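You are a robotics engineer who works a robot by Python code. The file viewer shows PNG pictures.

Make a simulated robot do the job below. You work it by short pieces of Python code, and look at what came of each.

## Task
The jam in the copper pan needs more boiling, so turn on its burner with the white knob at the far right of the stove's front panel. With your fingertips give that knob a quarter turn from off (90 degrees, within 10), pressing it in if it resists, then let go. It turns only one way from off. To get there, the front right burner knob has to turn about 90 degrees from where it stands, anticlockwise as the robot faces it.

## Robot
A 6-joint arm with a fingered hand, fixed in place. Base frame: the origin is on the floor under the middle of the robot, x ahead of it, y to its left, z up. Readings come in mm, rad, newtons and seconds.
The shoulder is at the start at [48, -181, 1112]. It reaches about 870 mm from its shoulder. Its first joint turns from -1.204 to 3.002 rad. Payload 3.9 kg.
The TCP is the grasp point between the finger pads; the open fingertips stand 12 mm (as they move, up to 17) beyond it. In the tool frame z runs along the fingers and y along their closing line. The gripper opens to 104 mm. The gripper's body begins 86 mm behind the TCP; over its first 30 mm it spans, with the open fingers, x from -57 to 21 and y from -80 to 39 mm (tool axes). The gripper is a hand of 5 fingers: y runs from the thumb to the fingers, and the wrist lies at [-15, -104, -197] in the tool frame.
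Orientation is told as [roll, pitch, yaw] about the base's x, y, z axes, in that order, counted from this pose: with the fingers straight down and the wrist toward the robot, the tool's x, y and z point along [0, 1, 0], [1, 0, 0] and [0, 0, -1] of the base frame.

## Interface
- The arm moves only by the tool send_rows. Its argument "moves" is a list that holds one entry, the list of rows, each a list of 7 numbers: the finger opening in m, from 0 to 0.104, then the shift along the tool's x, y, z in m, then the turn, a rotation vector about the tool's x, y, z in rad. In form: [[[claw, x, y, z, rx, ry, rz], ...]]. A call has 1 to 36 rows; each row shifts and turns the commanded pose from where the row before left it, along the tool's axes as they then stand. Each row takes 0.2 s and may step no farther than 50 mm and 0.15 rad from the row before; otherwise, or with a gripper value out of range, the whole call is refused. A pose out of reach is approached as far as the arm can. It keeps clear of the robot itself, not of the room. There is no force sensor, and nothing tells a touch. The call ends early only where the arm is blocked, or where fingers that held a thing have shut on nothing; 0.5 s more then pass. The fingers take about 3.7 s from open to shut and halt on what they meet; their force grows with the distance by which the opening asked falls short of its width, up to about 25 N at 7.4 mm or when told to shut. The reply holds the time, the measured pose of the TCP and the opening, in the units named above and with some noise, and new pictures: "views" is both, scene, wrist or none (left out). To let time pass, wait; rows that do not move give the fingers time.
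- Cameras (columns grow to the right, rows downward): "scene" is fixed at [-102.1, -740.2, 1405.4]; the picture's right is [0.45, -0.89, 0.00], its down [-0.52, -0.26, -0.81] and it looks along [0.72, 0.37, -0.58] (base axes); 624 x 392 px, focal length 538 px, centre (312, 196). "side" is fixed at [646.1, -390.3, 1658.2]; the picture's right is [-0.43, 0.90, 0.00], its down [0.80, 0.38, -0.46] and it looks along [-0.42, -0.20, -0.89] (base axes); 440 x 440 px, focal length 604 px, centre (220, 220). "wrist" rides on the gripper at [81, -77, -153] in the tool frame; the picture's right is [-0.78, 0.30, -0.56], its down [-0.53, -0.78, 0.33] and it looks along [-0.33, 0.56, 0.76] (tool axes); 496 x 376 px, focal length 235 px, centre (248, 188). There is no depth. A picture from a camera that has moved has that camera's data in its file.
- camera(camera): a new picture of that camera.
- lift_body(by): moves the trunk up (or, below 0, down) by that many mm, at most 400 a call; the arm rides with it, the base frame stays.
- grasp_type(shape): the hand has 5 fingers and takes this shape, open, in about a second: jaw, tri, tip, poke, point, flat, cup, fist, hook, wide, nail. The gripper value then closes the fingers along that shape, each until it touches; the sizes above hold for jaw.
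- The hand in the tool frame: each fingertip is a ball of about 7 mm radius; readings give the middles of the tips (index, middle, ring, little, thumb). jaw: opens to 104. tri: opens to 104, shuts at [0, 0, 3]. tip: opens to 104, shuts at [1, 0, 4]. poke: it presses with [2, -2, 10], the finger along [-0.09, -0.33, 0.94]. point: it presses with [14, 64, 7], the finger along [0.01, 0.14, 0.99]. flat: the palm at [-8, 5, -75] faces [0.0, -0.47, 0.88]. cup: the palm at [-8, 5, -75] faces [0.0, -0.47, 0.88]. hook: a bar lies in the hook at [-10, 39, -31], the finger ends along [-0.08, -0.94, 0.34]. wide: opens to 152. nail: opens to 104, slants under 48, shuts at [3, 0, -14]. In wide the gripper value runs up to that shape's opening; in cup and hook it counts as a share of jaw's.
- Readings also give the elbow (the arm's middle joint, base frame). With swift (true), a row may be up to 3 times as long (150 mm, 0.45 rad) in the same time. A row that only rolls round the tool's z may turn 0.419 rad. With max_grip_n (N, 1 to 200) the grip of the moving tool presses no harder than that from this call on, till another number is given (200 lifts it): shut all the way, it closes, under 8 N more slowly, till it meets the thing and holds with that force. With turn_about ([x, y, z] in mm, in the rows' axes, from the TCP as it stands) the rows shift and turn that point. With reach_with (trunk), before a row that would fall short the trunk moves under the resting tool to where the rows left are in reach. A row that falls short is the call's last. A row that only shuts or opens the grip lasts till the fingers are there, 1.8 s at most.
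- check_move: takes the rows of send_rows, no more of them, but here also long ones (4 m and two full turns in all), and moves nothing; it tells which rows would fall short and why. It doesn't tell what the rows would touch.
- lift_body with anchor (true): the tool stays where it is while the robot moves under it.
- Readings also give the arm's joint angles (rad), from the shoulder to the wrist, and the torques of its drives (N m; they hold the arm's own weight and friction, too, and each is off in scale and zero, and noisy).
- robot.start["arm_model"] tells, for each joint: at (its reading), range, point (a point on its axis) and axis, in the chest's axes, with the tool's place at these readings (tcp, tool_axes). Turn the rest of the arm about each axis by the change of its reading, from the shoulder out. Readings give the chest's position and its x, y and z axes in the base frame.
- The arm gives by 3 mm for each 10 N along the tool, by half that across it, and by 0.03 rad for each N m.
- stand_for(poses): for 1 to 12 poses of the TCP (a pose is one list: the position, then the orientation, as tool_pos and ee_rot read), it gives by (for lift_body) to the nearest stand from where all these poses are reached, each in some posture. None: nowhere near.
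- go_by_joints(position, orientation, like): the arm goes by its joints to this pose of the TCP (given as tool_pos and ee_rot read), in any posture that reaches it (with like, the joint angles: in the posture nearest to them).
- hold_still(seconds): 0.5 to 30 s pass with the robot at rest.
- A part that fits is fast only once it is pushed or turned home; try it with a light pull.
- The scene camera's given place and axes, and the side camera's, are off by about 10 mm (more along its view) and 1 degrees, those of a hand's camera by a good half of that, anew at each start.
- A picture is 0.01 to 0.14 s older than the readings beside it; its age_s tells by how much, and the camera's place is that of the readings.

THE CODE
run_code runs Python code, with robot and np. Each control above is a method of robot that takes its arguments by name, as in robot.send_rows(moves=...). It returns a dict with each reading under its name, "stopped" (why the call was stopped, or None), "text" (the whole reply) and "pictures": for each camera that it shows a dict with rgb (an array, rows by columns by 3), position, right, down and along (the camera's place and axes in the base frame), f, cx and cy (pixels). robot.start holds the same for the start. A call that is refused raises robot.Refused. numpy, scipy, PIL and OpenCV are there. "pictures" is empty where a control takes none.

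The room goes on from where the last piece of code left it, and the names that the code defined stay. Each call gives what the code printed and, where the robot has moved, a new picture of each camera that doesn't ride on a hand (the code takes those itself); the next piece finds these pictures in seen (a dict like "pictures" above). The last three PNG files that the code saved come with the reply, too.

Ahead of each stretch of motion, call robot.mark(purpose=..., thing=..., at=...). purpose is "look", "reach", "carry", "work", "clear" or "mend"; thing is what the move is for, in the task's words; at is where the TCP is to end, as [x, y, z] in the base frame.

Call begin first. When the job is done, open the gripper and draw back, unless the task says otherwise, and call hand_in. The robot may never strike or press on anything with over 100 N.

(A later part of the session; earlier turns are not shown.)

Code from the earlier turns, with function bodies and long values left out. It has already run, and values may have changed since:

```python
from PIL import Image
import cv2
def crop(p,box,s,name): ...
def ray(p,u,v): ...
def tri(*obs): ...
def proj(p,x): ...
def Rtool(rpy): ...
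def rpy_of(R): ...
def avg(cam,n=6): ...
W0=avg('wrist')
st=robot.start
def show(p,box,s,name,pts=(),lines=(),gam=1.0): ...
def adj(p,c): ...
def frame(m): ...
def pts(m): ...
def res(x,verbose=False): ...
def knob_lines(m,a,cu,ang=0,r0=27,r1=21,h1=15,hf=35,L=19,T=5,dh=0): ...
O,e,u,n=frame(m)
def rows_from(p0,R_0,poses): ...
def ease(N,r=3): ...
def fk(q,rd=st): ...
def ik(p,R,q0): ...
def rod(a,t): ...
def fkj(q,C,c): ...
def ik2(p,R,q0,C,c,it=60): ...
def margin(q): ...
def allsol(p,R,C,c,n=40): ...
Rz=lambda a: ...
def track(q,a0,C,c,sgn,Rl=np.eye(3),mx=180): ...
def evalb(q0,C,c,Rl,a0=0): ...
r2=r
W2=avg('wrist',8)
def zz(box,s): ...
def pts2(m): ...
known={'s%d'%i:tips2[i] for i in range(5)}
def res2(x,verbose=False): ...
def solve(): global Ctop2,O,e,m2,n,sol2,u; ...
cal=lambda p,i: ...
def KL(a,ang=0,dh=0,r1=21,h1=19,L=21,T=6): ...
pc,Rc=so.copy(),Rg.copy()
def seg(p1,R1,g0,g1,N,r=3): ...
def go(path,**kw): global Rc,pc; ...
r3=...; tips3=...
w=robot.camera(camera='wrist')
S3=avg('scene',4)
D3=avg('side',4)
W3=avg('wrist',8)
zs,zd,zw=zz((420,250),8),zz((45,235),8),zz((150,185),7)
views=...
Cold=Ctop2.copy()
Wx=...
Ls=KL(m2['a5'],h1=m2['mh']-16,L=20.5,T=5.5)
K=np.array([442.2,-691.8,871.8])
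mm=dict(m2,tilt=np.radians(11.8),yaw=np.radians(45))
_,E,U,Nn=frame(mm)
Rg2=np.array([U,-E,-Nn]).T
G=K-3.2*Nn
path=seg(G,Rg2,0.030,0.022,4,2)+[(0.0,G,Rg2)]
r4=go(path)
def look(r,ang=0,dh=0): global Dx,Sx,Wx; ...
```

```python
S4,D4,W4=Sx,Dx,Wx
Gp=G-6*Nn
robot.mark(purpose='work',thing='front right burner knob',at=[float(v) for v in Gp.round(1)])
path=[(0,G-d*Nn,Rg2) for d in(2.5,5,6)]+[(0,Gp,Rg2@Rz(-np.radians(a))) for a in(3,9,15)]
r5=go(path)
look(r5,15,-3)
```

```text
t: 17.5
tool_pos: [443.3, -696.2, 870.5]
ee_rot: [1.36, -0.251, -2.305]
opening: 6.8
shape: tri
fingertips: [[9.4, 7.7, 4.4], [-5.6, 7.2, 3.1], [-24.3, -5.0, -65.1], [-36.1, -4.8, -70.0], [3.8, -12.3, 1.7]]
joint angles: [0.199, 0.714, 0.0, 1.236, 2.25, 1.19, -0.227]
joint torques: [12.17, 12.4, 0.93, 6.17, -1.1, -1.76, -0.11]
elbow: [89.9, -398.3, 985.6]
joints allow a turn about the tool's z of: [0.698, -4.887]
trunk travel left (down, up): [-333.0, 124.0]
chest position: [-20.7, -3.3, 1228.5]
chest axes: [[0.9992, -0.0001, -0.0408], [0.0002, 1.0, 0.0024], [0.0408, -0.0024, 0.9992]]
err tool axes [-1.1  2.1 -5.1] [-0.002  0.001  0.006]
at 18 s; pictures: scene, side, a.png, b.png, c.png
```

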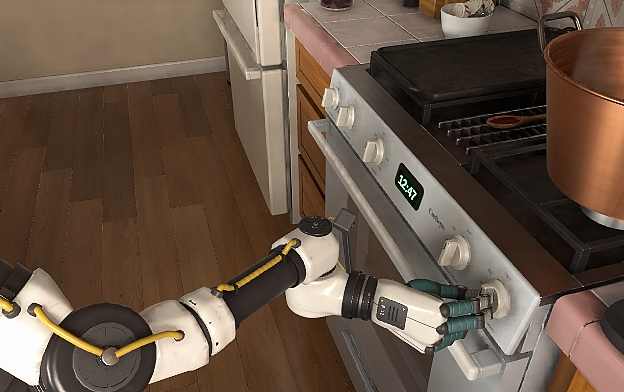

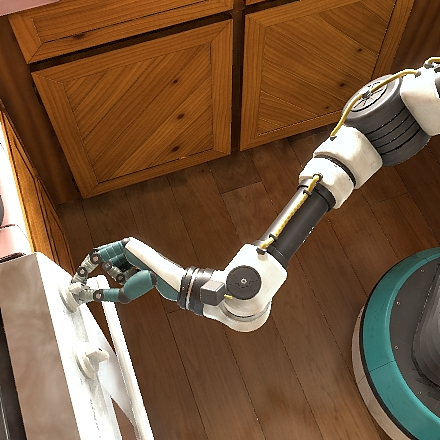

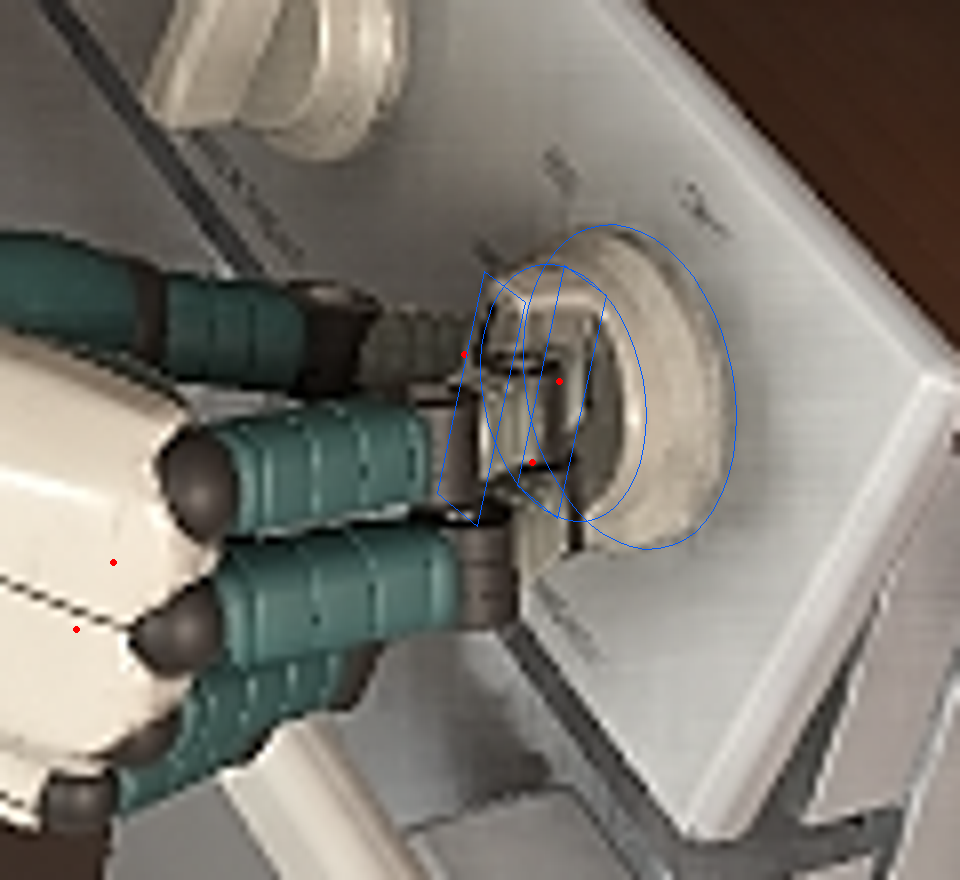

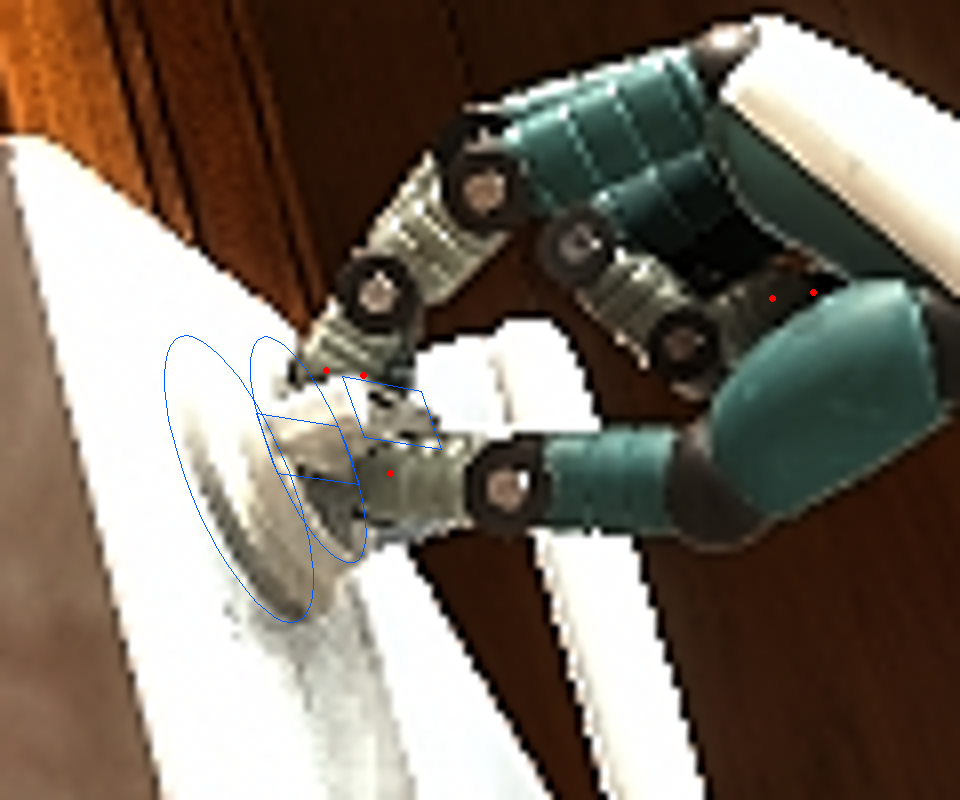

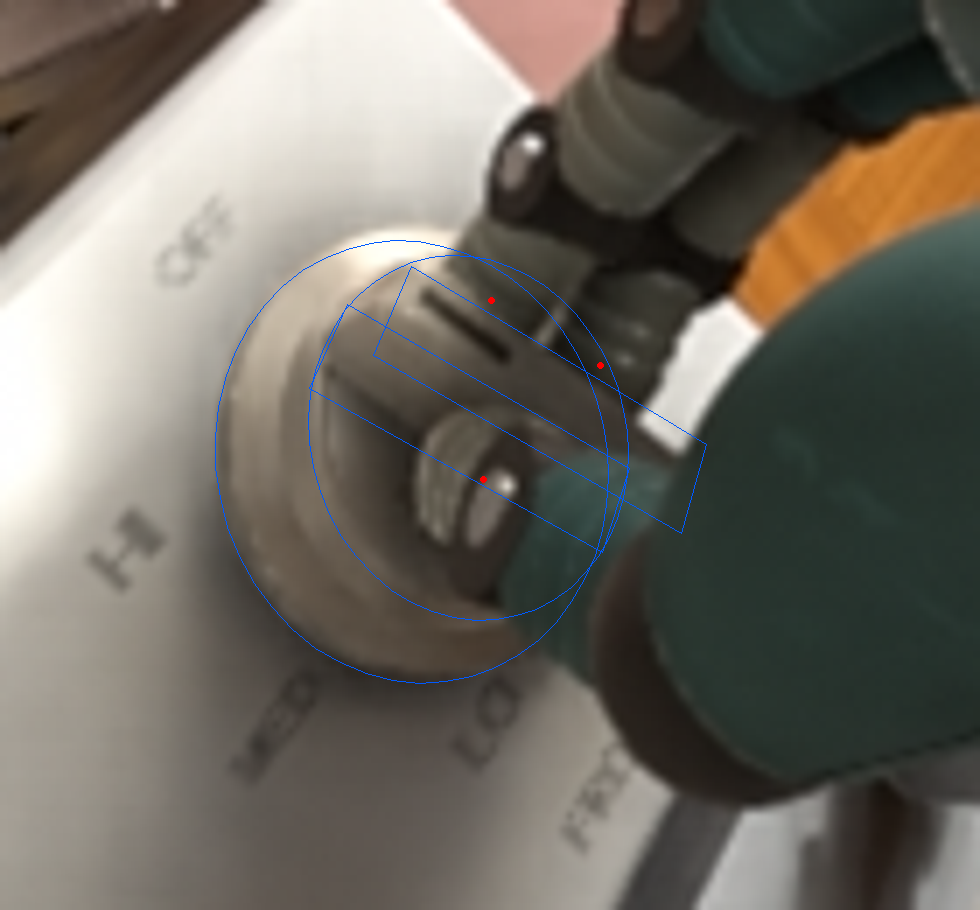

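```python
def rect_img(p,h,half=50,s=8):
    C=O+m2['a5']*e+m2['cu']*u+h*n
    g=(np.arange(2*half*s)+0.5)/s-half
    X=C[None,None]+(-g)[None,:,None]*e+(-g)[:,None,None]*u-p['position']
    z=X@p['along'];mu_=p['cx']+p['f']*(X@p['right'])/z-0.5;mv=p['cy']+p['f']*(X@p['down'])/z-0.5
    return cv2.remap(np.asarray(p['rgb'],np.float32),mu_.astype(np.float32),mv.astype(np.float32),cv2.INTER_CUBIC).clip(0,255).astype(np.uint8)
def onplane(p,uv,h):
    C=O+m2['a5']*e+m2['cu']*u+h*n;o,d=ray(p,*uv);X=o+d*((C-o)@n)/(d@n)-C;return np.array([X@e,X@u])
zw=zz((160,175),7)
for Wq,a,b in((W4,(423,312),(508,361)),(Wx,(424,292),(508,358))):
    A,B=[onplane(cal(Wq,2),zw(*x),m2['mh']) for x in(a,b)];print(A,B,np.degrees(np.arctan2(*(A-B))))
S5,D5,W5=Sx,Dx,Wx
Image.fromarray(np.hstack([rect_img(cal(Wq,2),m2['mh'],40) for Wq in(W4,W5)])).save('a.png')
def pair(ps,box,s,name):
    Image.fromarray(np.hstack([cv2.resize(np.asarray(p['rgb']).astype(np.uint8)[box[1]:box[3],box[0]:box[2]],None,fx=s,fy=s,interpolation=cv2.INTER_CUBIC) for p in ps])).save(name)
pair([S4,S5],(465,268,520,328),11,'b.png');pair([D4,D5],(50,268,100,320),12,'c.png')
```

```text
[ 0.94497589 18.35385682] [0.7129439  7.45921047] 1.2200895417191753
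[ 2.8692826  19.05864792] [1.42207046 7.53408092] 7.157523935735717
at 18 s; pictures: a.png, b.png, c.png
```

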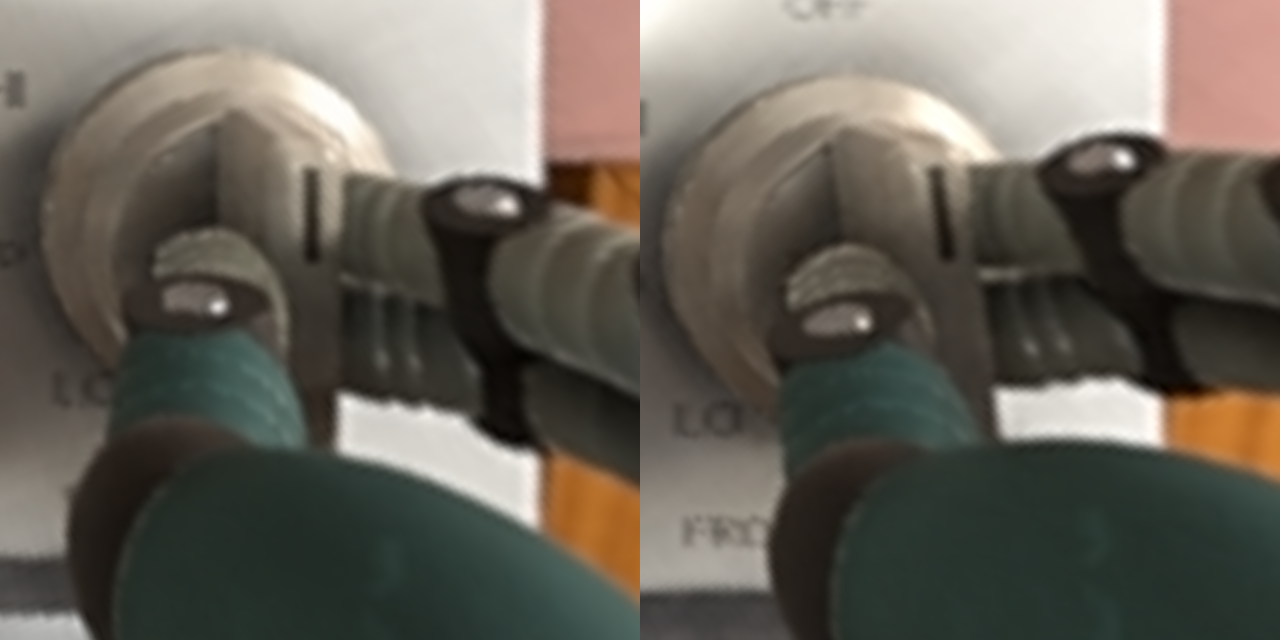

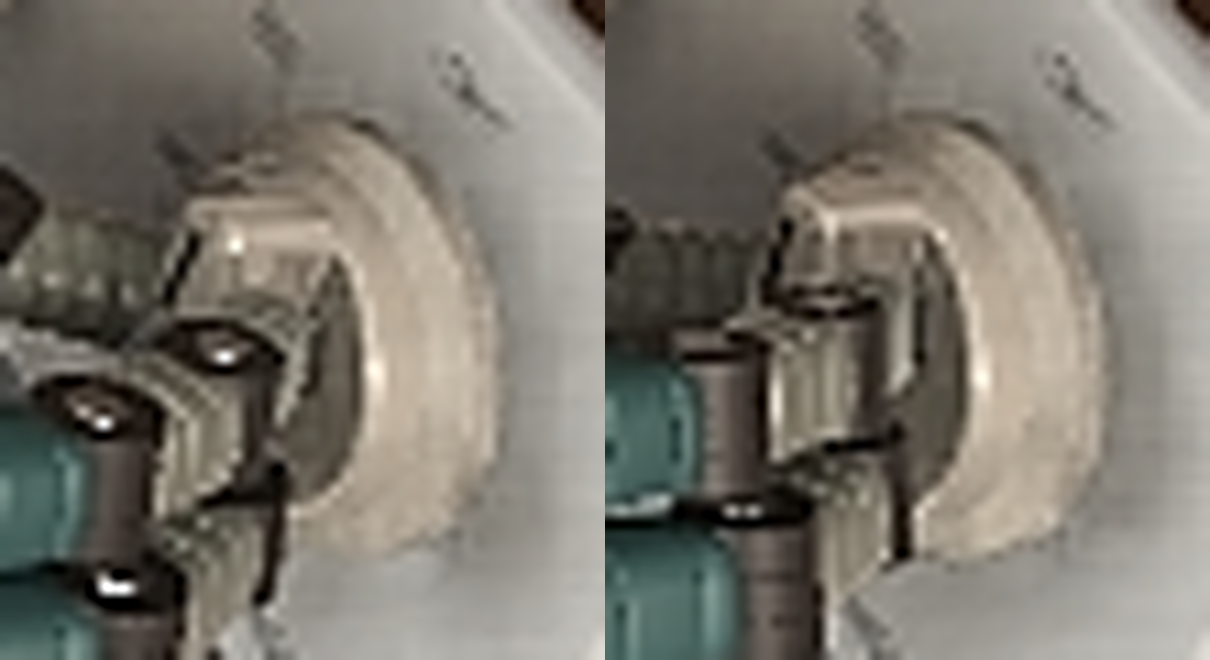

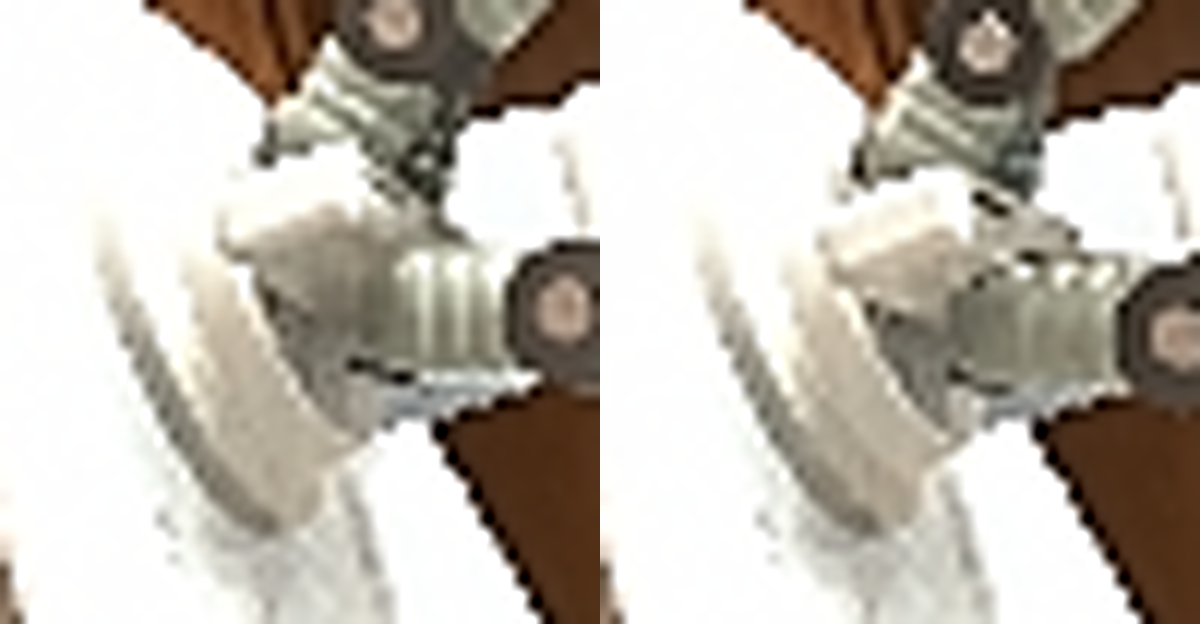

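```python
path=[(0,Gp,Rg2@Rz(-np.radians(a))) for a in(19,25)]
r6=go(path)
S6=avg('scene',3);D6=avg('side',3);W6=avg('wrist',4)
Image.fromarray(np.hstack([rect_img(cal(Wq,2),m2['mh'],40) for Wq in(W5,W6)])).save('a.png')
pair([S5,S6],(465,268,520,328),11,'b.png');pair([D5,D6],(50,268,100,320),12,'c.png')
```

```text
t: 18.3
tool_pos: [443.3, -696.4, 871.0]
ee_rot: [1.346, -0.421, -2.266]
opening: 6.8
shape: tri
fingertips: [[9.4, 7.7, 4.4], [-5.6, 7.2, 3.1], [-25.0, -3.9, -64.8], [-36.1, -4.8, -70.0], [3.8, -12.3, 1.7]]
joint angles: [0.188, 0.691, 0.0, 1.208, 2.107, 1.155, -0.284]
joint torques: [12.79, 12.54, 1.03, 6.15, -1.12, -1.61, -0.09]
elbow: [85.8, -390.4, 981.4]
joints allow a turn about the tool's z of: [0.873, -4.712]
trunk travel left (down, up): [-333.0, 124.0]
chest position: [-20.7, -3.3, 1228.5]
chest axes: [[0.9992, 0.0001, -0.0407], [0.0, 1.0, 0.0024], [0.0407, -0.0024, 0.9992]]
err tool axes [-1.   2.3 -5.1] [-0.003 -0.     0.006]
at 18 s; pictures: scene, side, a.png, b.png, c.png
```

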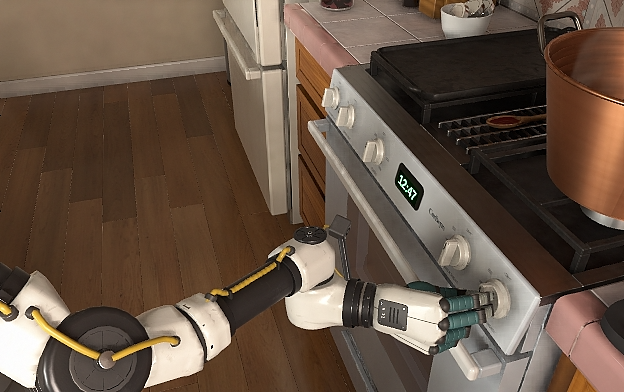

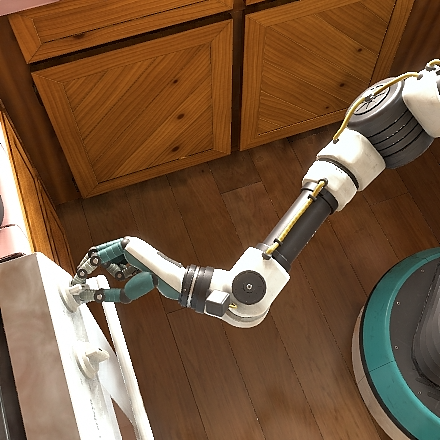

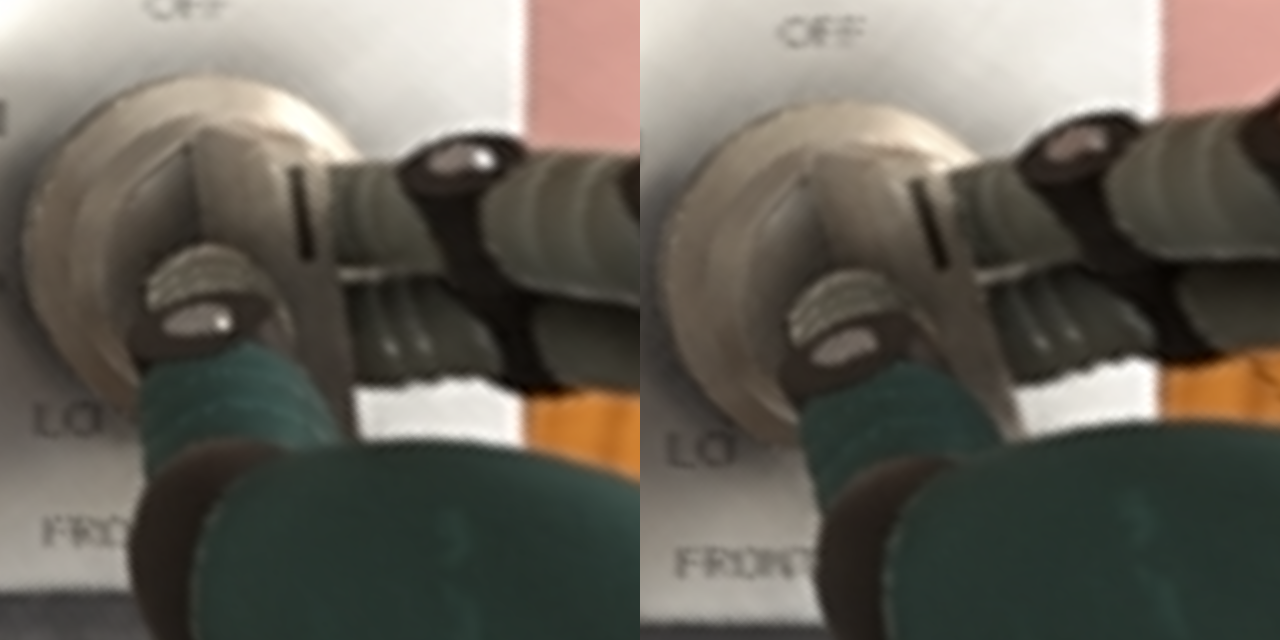

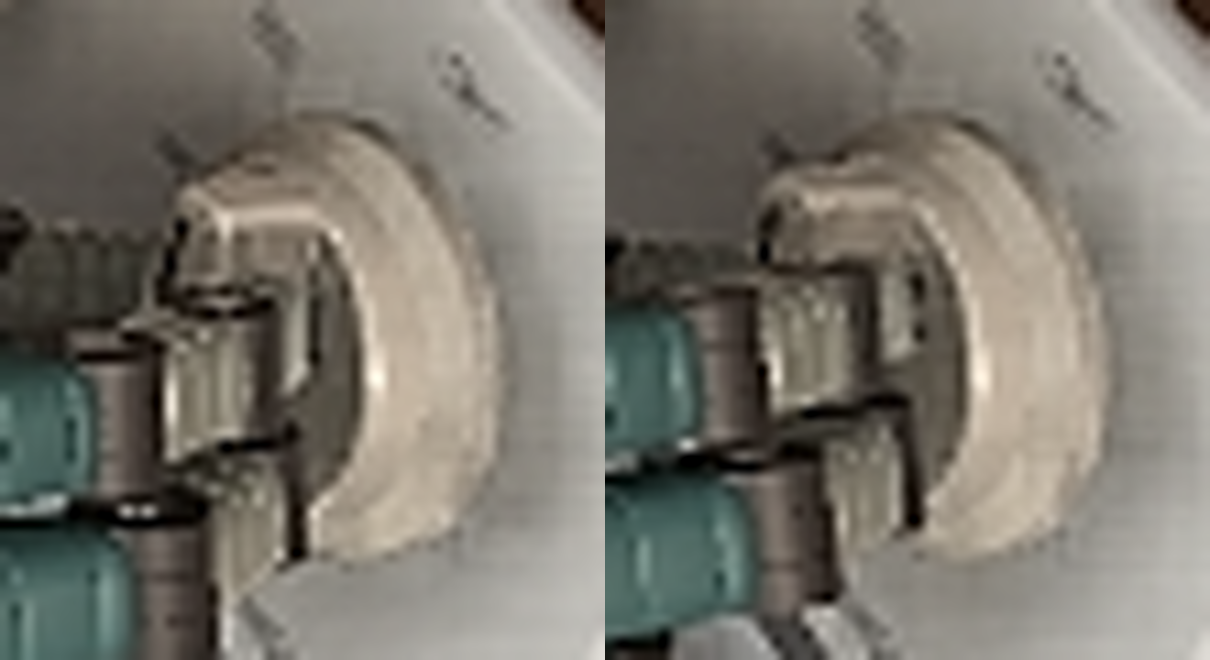

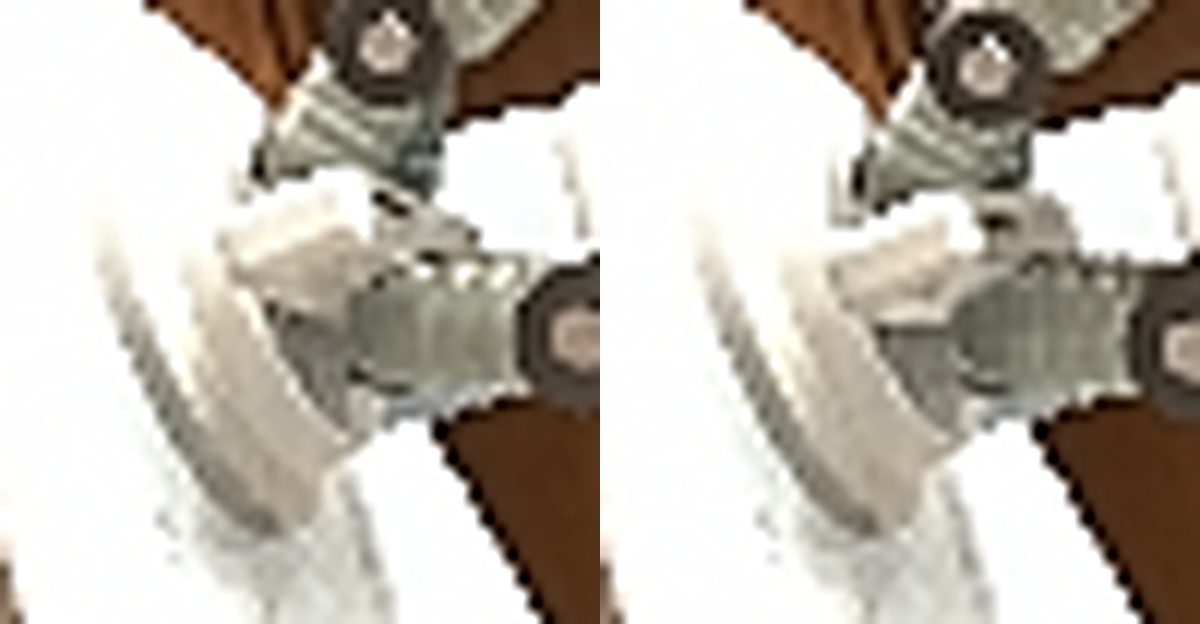

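```python
Ge=G-3*Nn
robot.mark(purpose='work',thing='front right burner knob',at=[float(v) for v in Ge.round(1)])
path=[(0,Gp+(Ge-Gp)*min(1,3*s),Rg2@Rz(-np.radians(25+73*s))) for s in ease(10,2)]
ck=robot.check_move(moves=[rows_from(pc,Rc,path)]);print(ck['text'])
if 'every row is in reach' in ck['text']:
    r7=go(path)
    S7=avg('scene',3);D7=avg('side',3);W7=avg('wrist',4)
    Image.fromarray(np.hstack([rect_img(cal(W7,2),h,55,6) for h in(m2['mh'],0)])).save('a.png')
    show(W7,(0,0,496,376),2,'b.png');pair([D6,D7],(50,268,100,320),12,'c.png')
```

```text
every row is in reach
fingertips at the last pose, as now bent (base frame): [[458.0, -692.0, 876.0], [446.0, -702.0, 877.0], [383.0, -669.0, 883.0], [371.0, -674.0, 885.0], [447.0, -694.0, 858.0]]
t: 20.6
tool_pos: [445.5, -695.9, 873.9]
ee_rot: [-0.589, -1.33, -0.188]
opening: 6.8
shape: tri
fingertips: [[9.4, 7.7, 4.4], [-5.6, 7.2, 3.1], [-25.0, -3.9, -64.8], [-36.1, -4.8, -70.0], [3.1, -10.5, 1.1]]
joint angles: [0.087, 0.684, 0.0, 0.984, 1.114, 0.895, -0.511]
joint torques: [7.14, 10.69, 1.04, 3.9, -0.49, -0.96, 0.01]
elbow: [63.0, -388.8, 973.7]
joints allow a turn about the tool's z of: [2.094, -3.491]
trunk travel left (down, up): [-333.0, 124.0]
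chest position: [-20.8, -3.4, 1228.5]
chest axes: [[0.9992, 0.0002, -0.0406], [-0.0001, 1.0, 0.0025], [0.0406, -0.0025, 0.9992]]
err tool axes [-1.   3.  -1.5] [-0.006 -0.006  0.005]
at 21 s; pictures: scene, side, a.png, b.png, c.png
```

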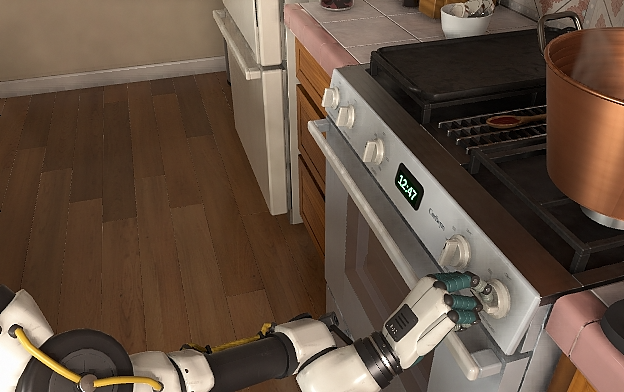

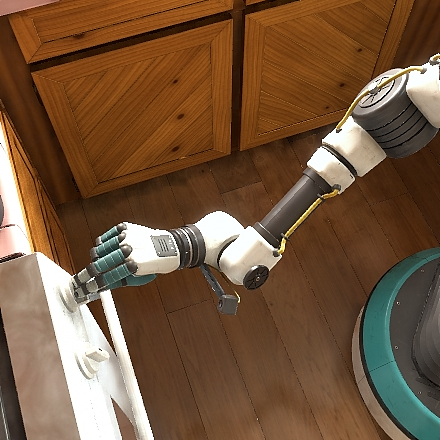

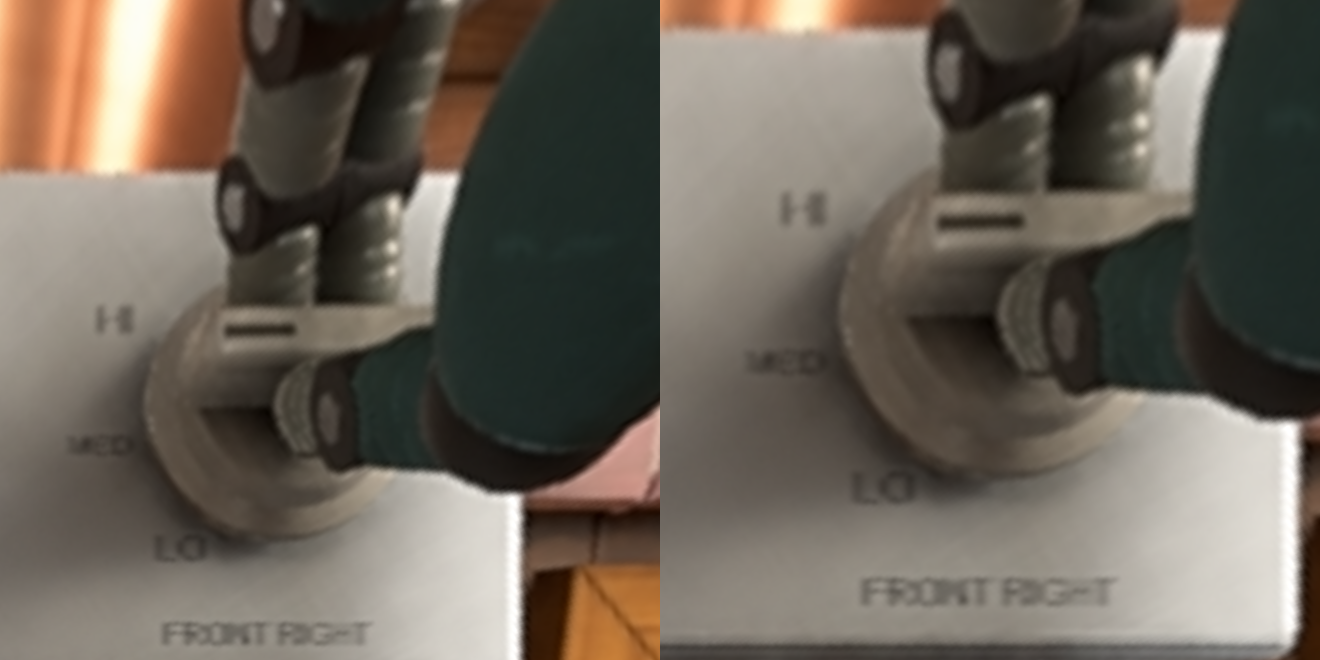

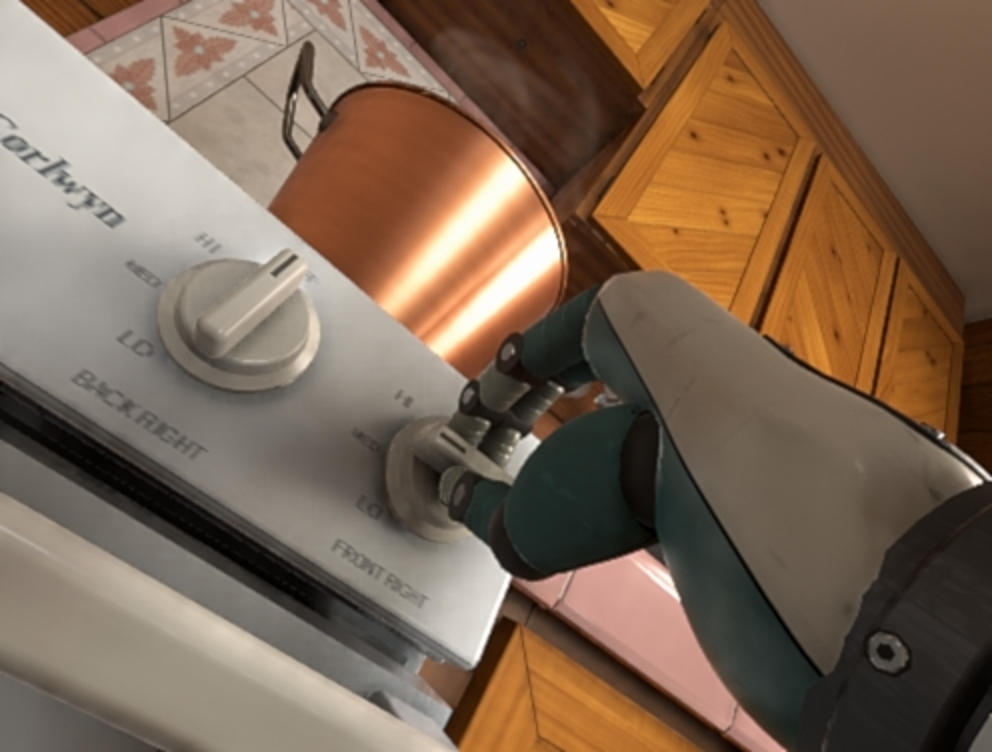

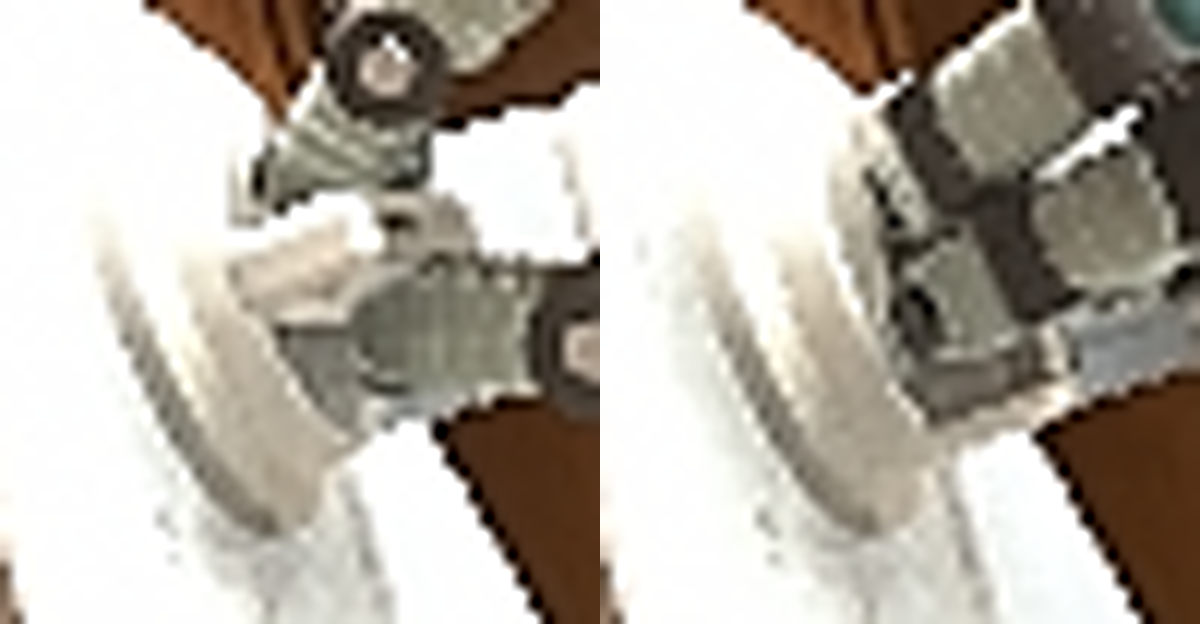

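```python
back=K+120*Nn
robot.mark(purpose='clear',thing='front right burner knob',at=[float(v) for v in back.round(1)])
rel=G-1*Nn
path=[(0.010,rel,Rc),(0.032,rel,Rc)]+[(0.032+0.04*s,rel+(back-rel)*s,Rc) for s in ease(7,3)]
ck=robot.check_move(moves=[rows_from(pc,Rc,path)]);print(ck['text'])
if 'every row is in reach' in ck['text']:
    r8=go(path)
    S8=avg('scene',3);D8=avg('side',3);W8=avg('wrist',5)
    im=rect_img(cal(W8,2),m2['mh'],55,8);Image.fromarray(im).save('a.png')
    show(W8,(0,0,496,376),2,'b.png')
    show(cal(S8,0),(420,170,624,345),5,'c.png',[],KL(m2['a5'],ang=np.pi/2,h1=m2['mh']-16,L=20.5,T=5.5)[2:3])
```

```text
every row is in reach
fingertips at the last pose, as now bent (base frame): [[370.0, -604.0, 902.0], [359.0, -615.0, 903.0], [296.0, -581.0, 909.0], [284.0, -586.0, 911.0], [359.0, -606.0, 885.0]]
t: 23.3
tool_pos: [359.2, -607.6, 897.4]
ee_rot: [-0.582, -1.324, -0.193]
opening: 70.4
shape: tri
fingertips: [[7.8, 43.4, 4.0], [-9.6, 42.1, 3.8], [-24.7, -7.4, -55.5], [-36.4, -9.0, -62.7], [0.6, -44.4, 3.3]]
joint angles: [-0.501, 0.88, 0.0, 1.702, 1.609, 1.187, -0.927]
joint torques: [2.3, 10.24, 0.92, 4.01, -1.3, 0.72, 0.13]
elbow: [-59.1, -436.0, 1033.0]
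joints allow a turn about the tool's z of: [1.92, -0.873]
trunk travel left (down, up): [-333.0, 124.0]
chest position: [-19.4, -5.5, 1229.1]
chest axes: [[0.9991, 0.0002, -0.0415], [0.0, 1.0, 0.0039], [0.0415, -0.0039, 0.9991]]
err tool axes [ 0.7  1.  -1. ] [ 0.    -0.004  0.003]
at 23 s; pictures: scene, side, a.png, b.png, c.png
```

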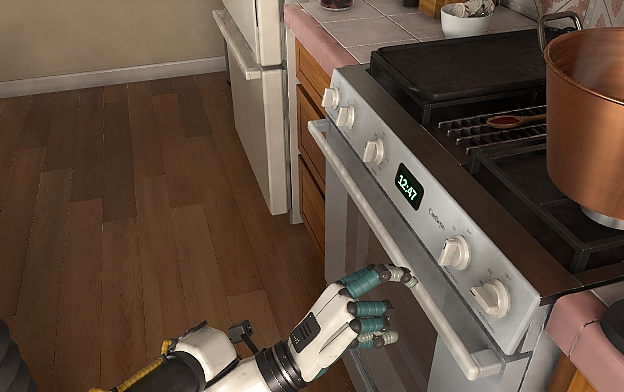

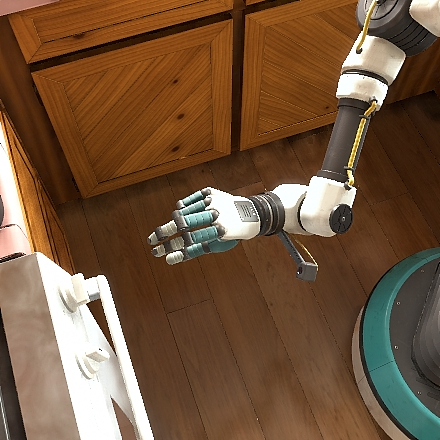

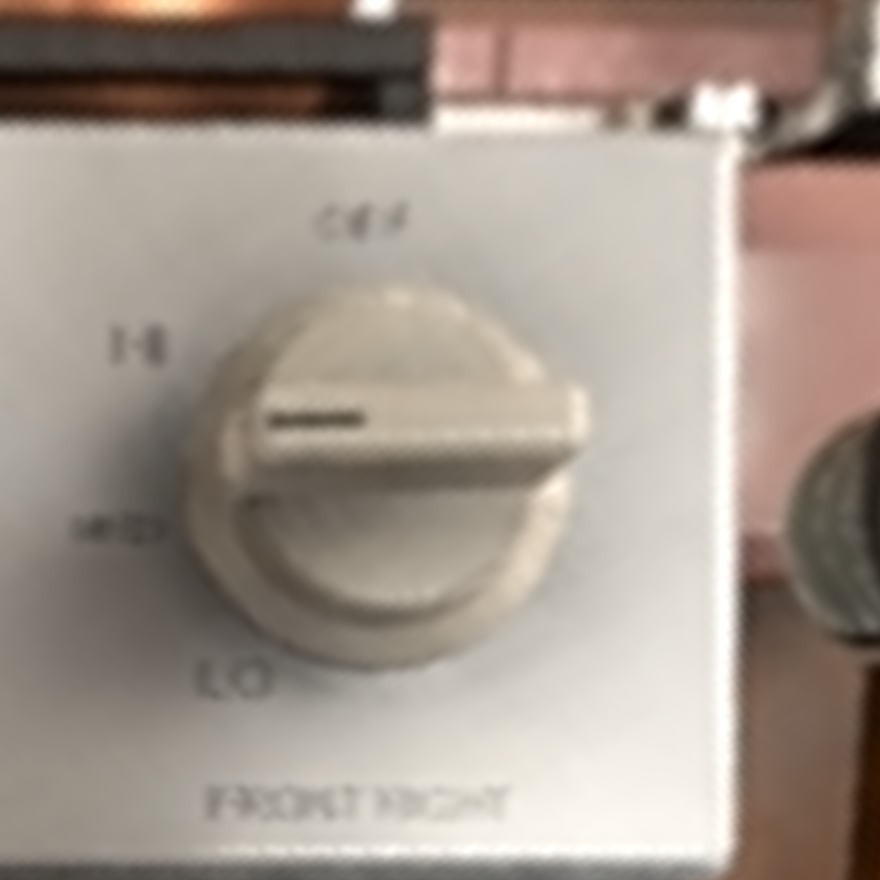

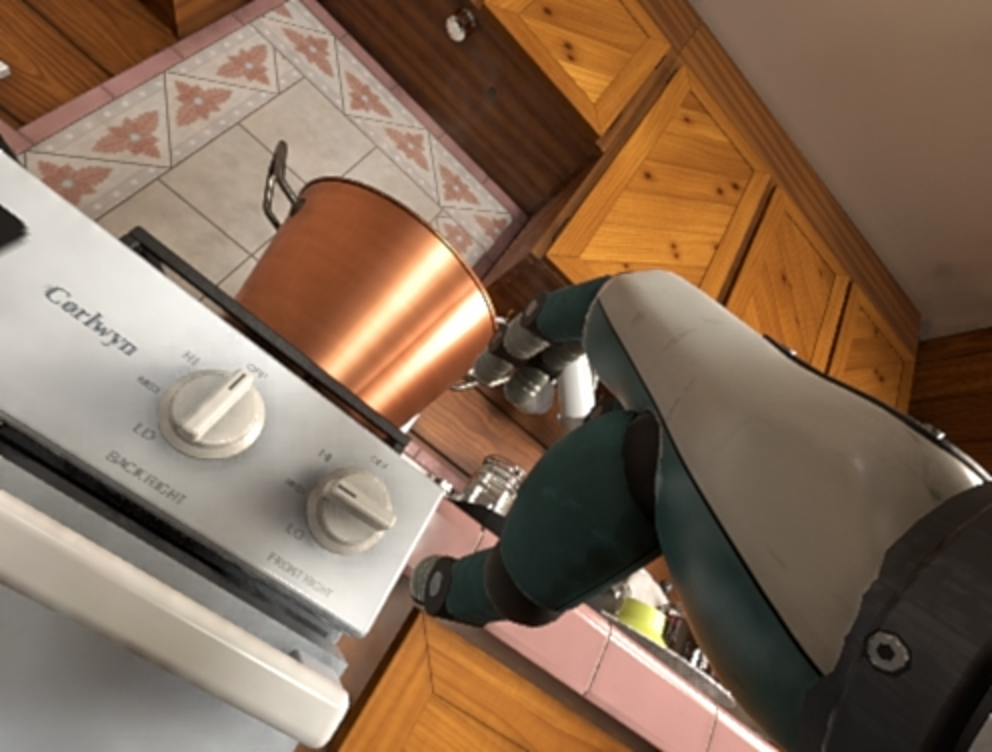

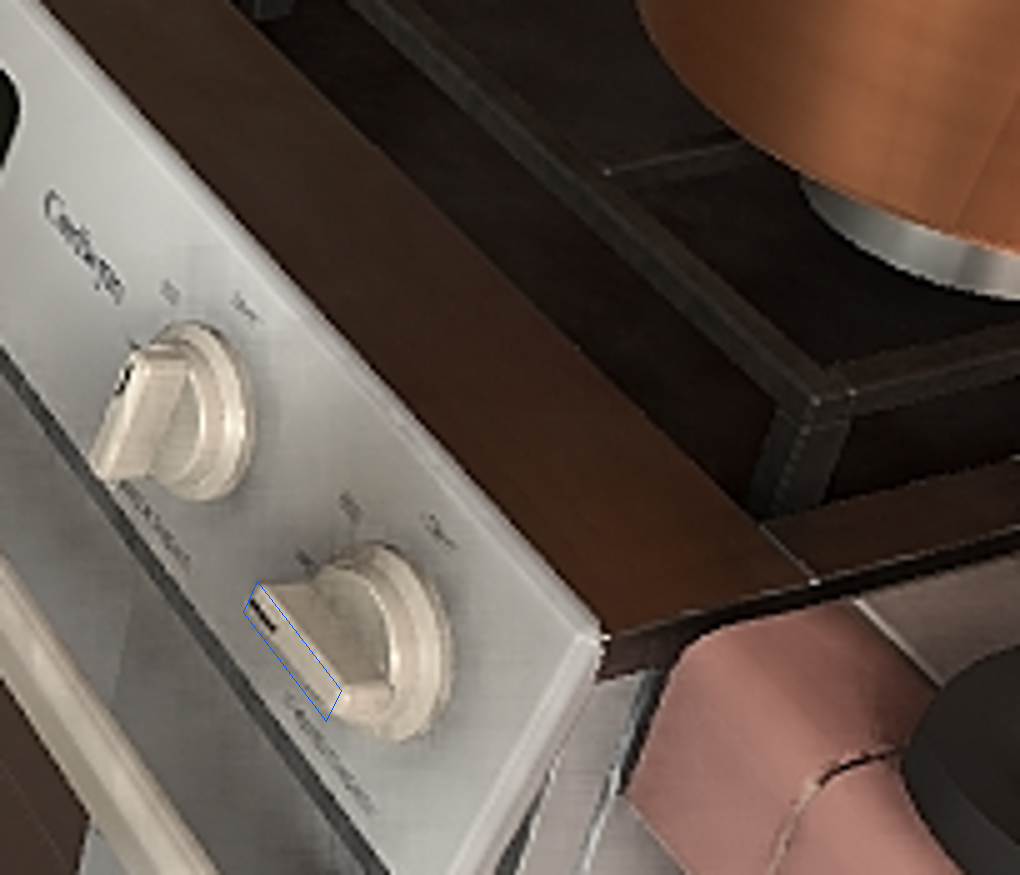

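Request:
hand_in()

```text
Handed in.
```

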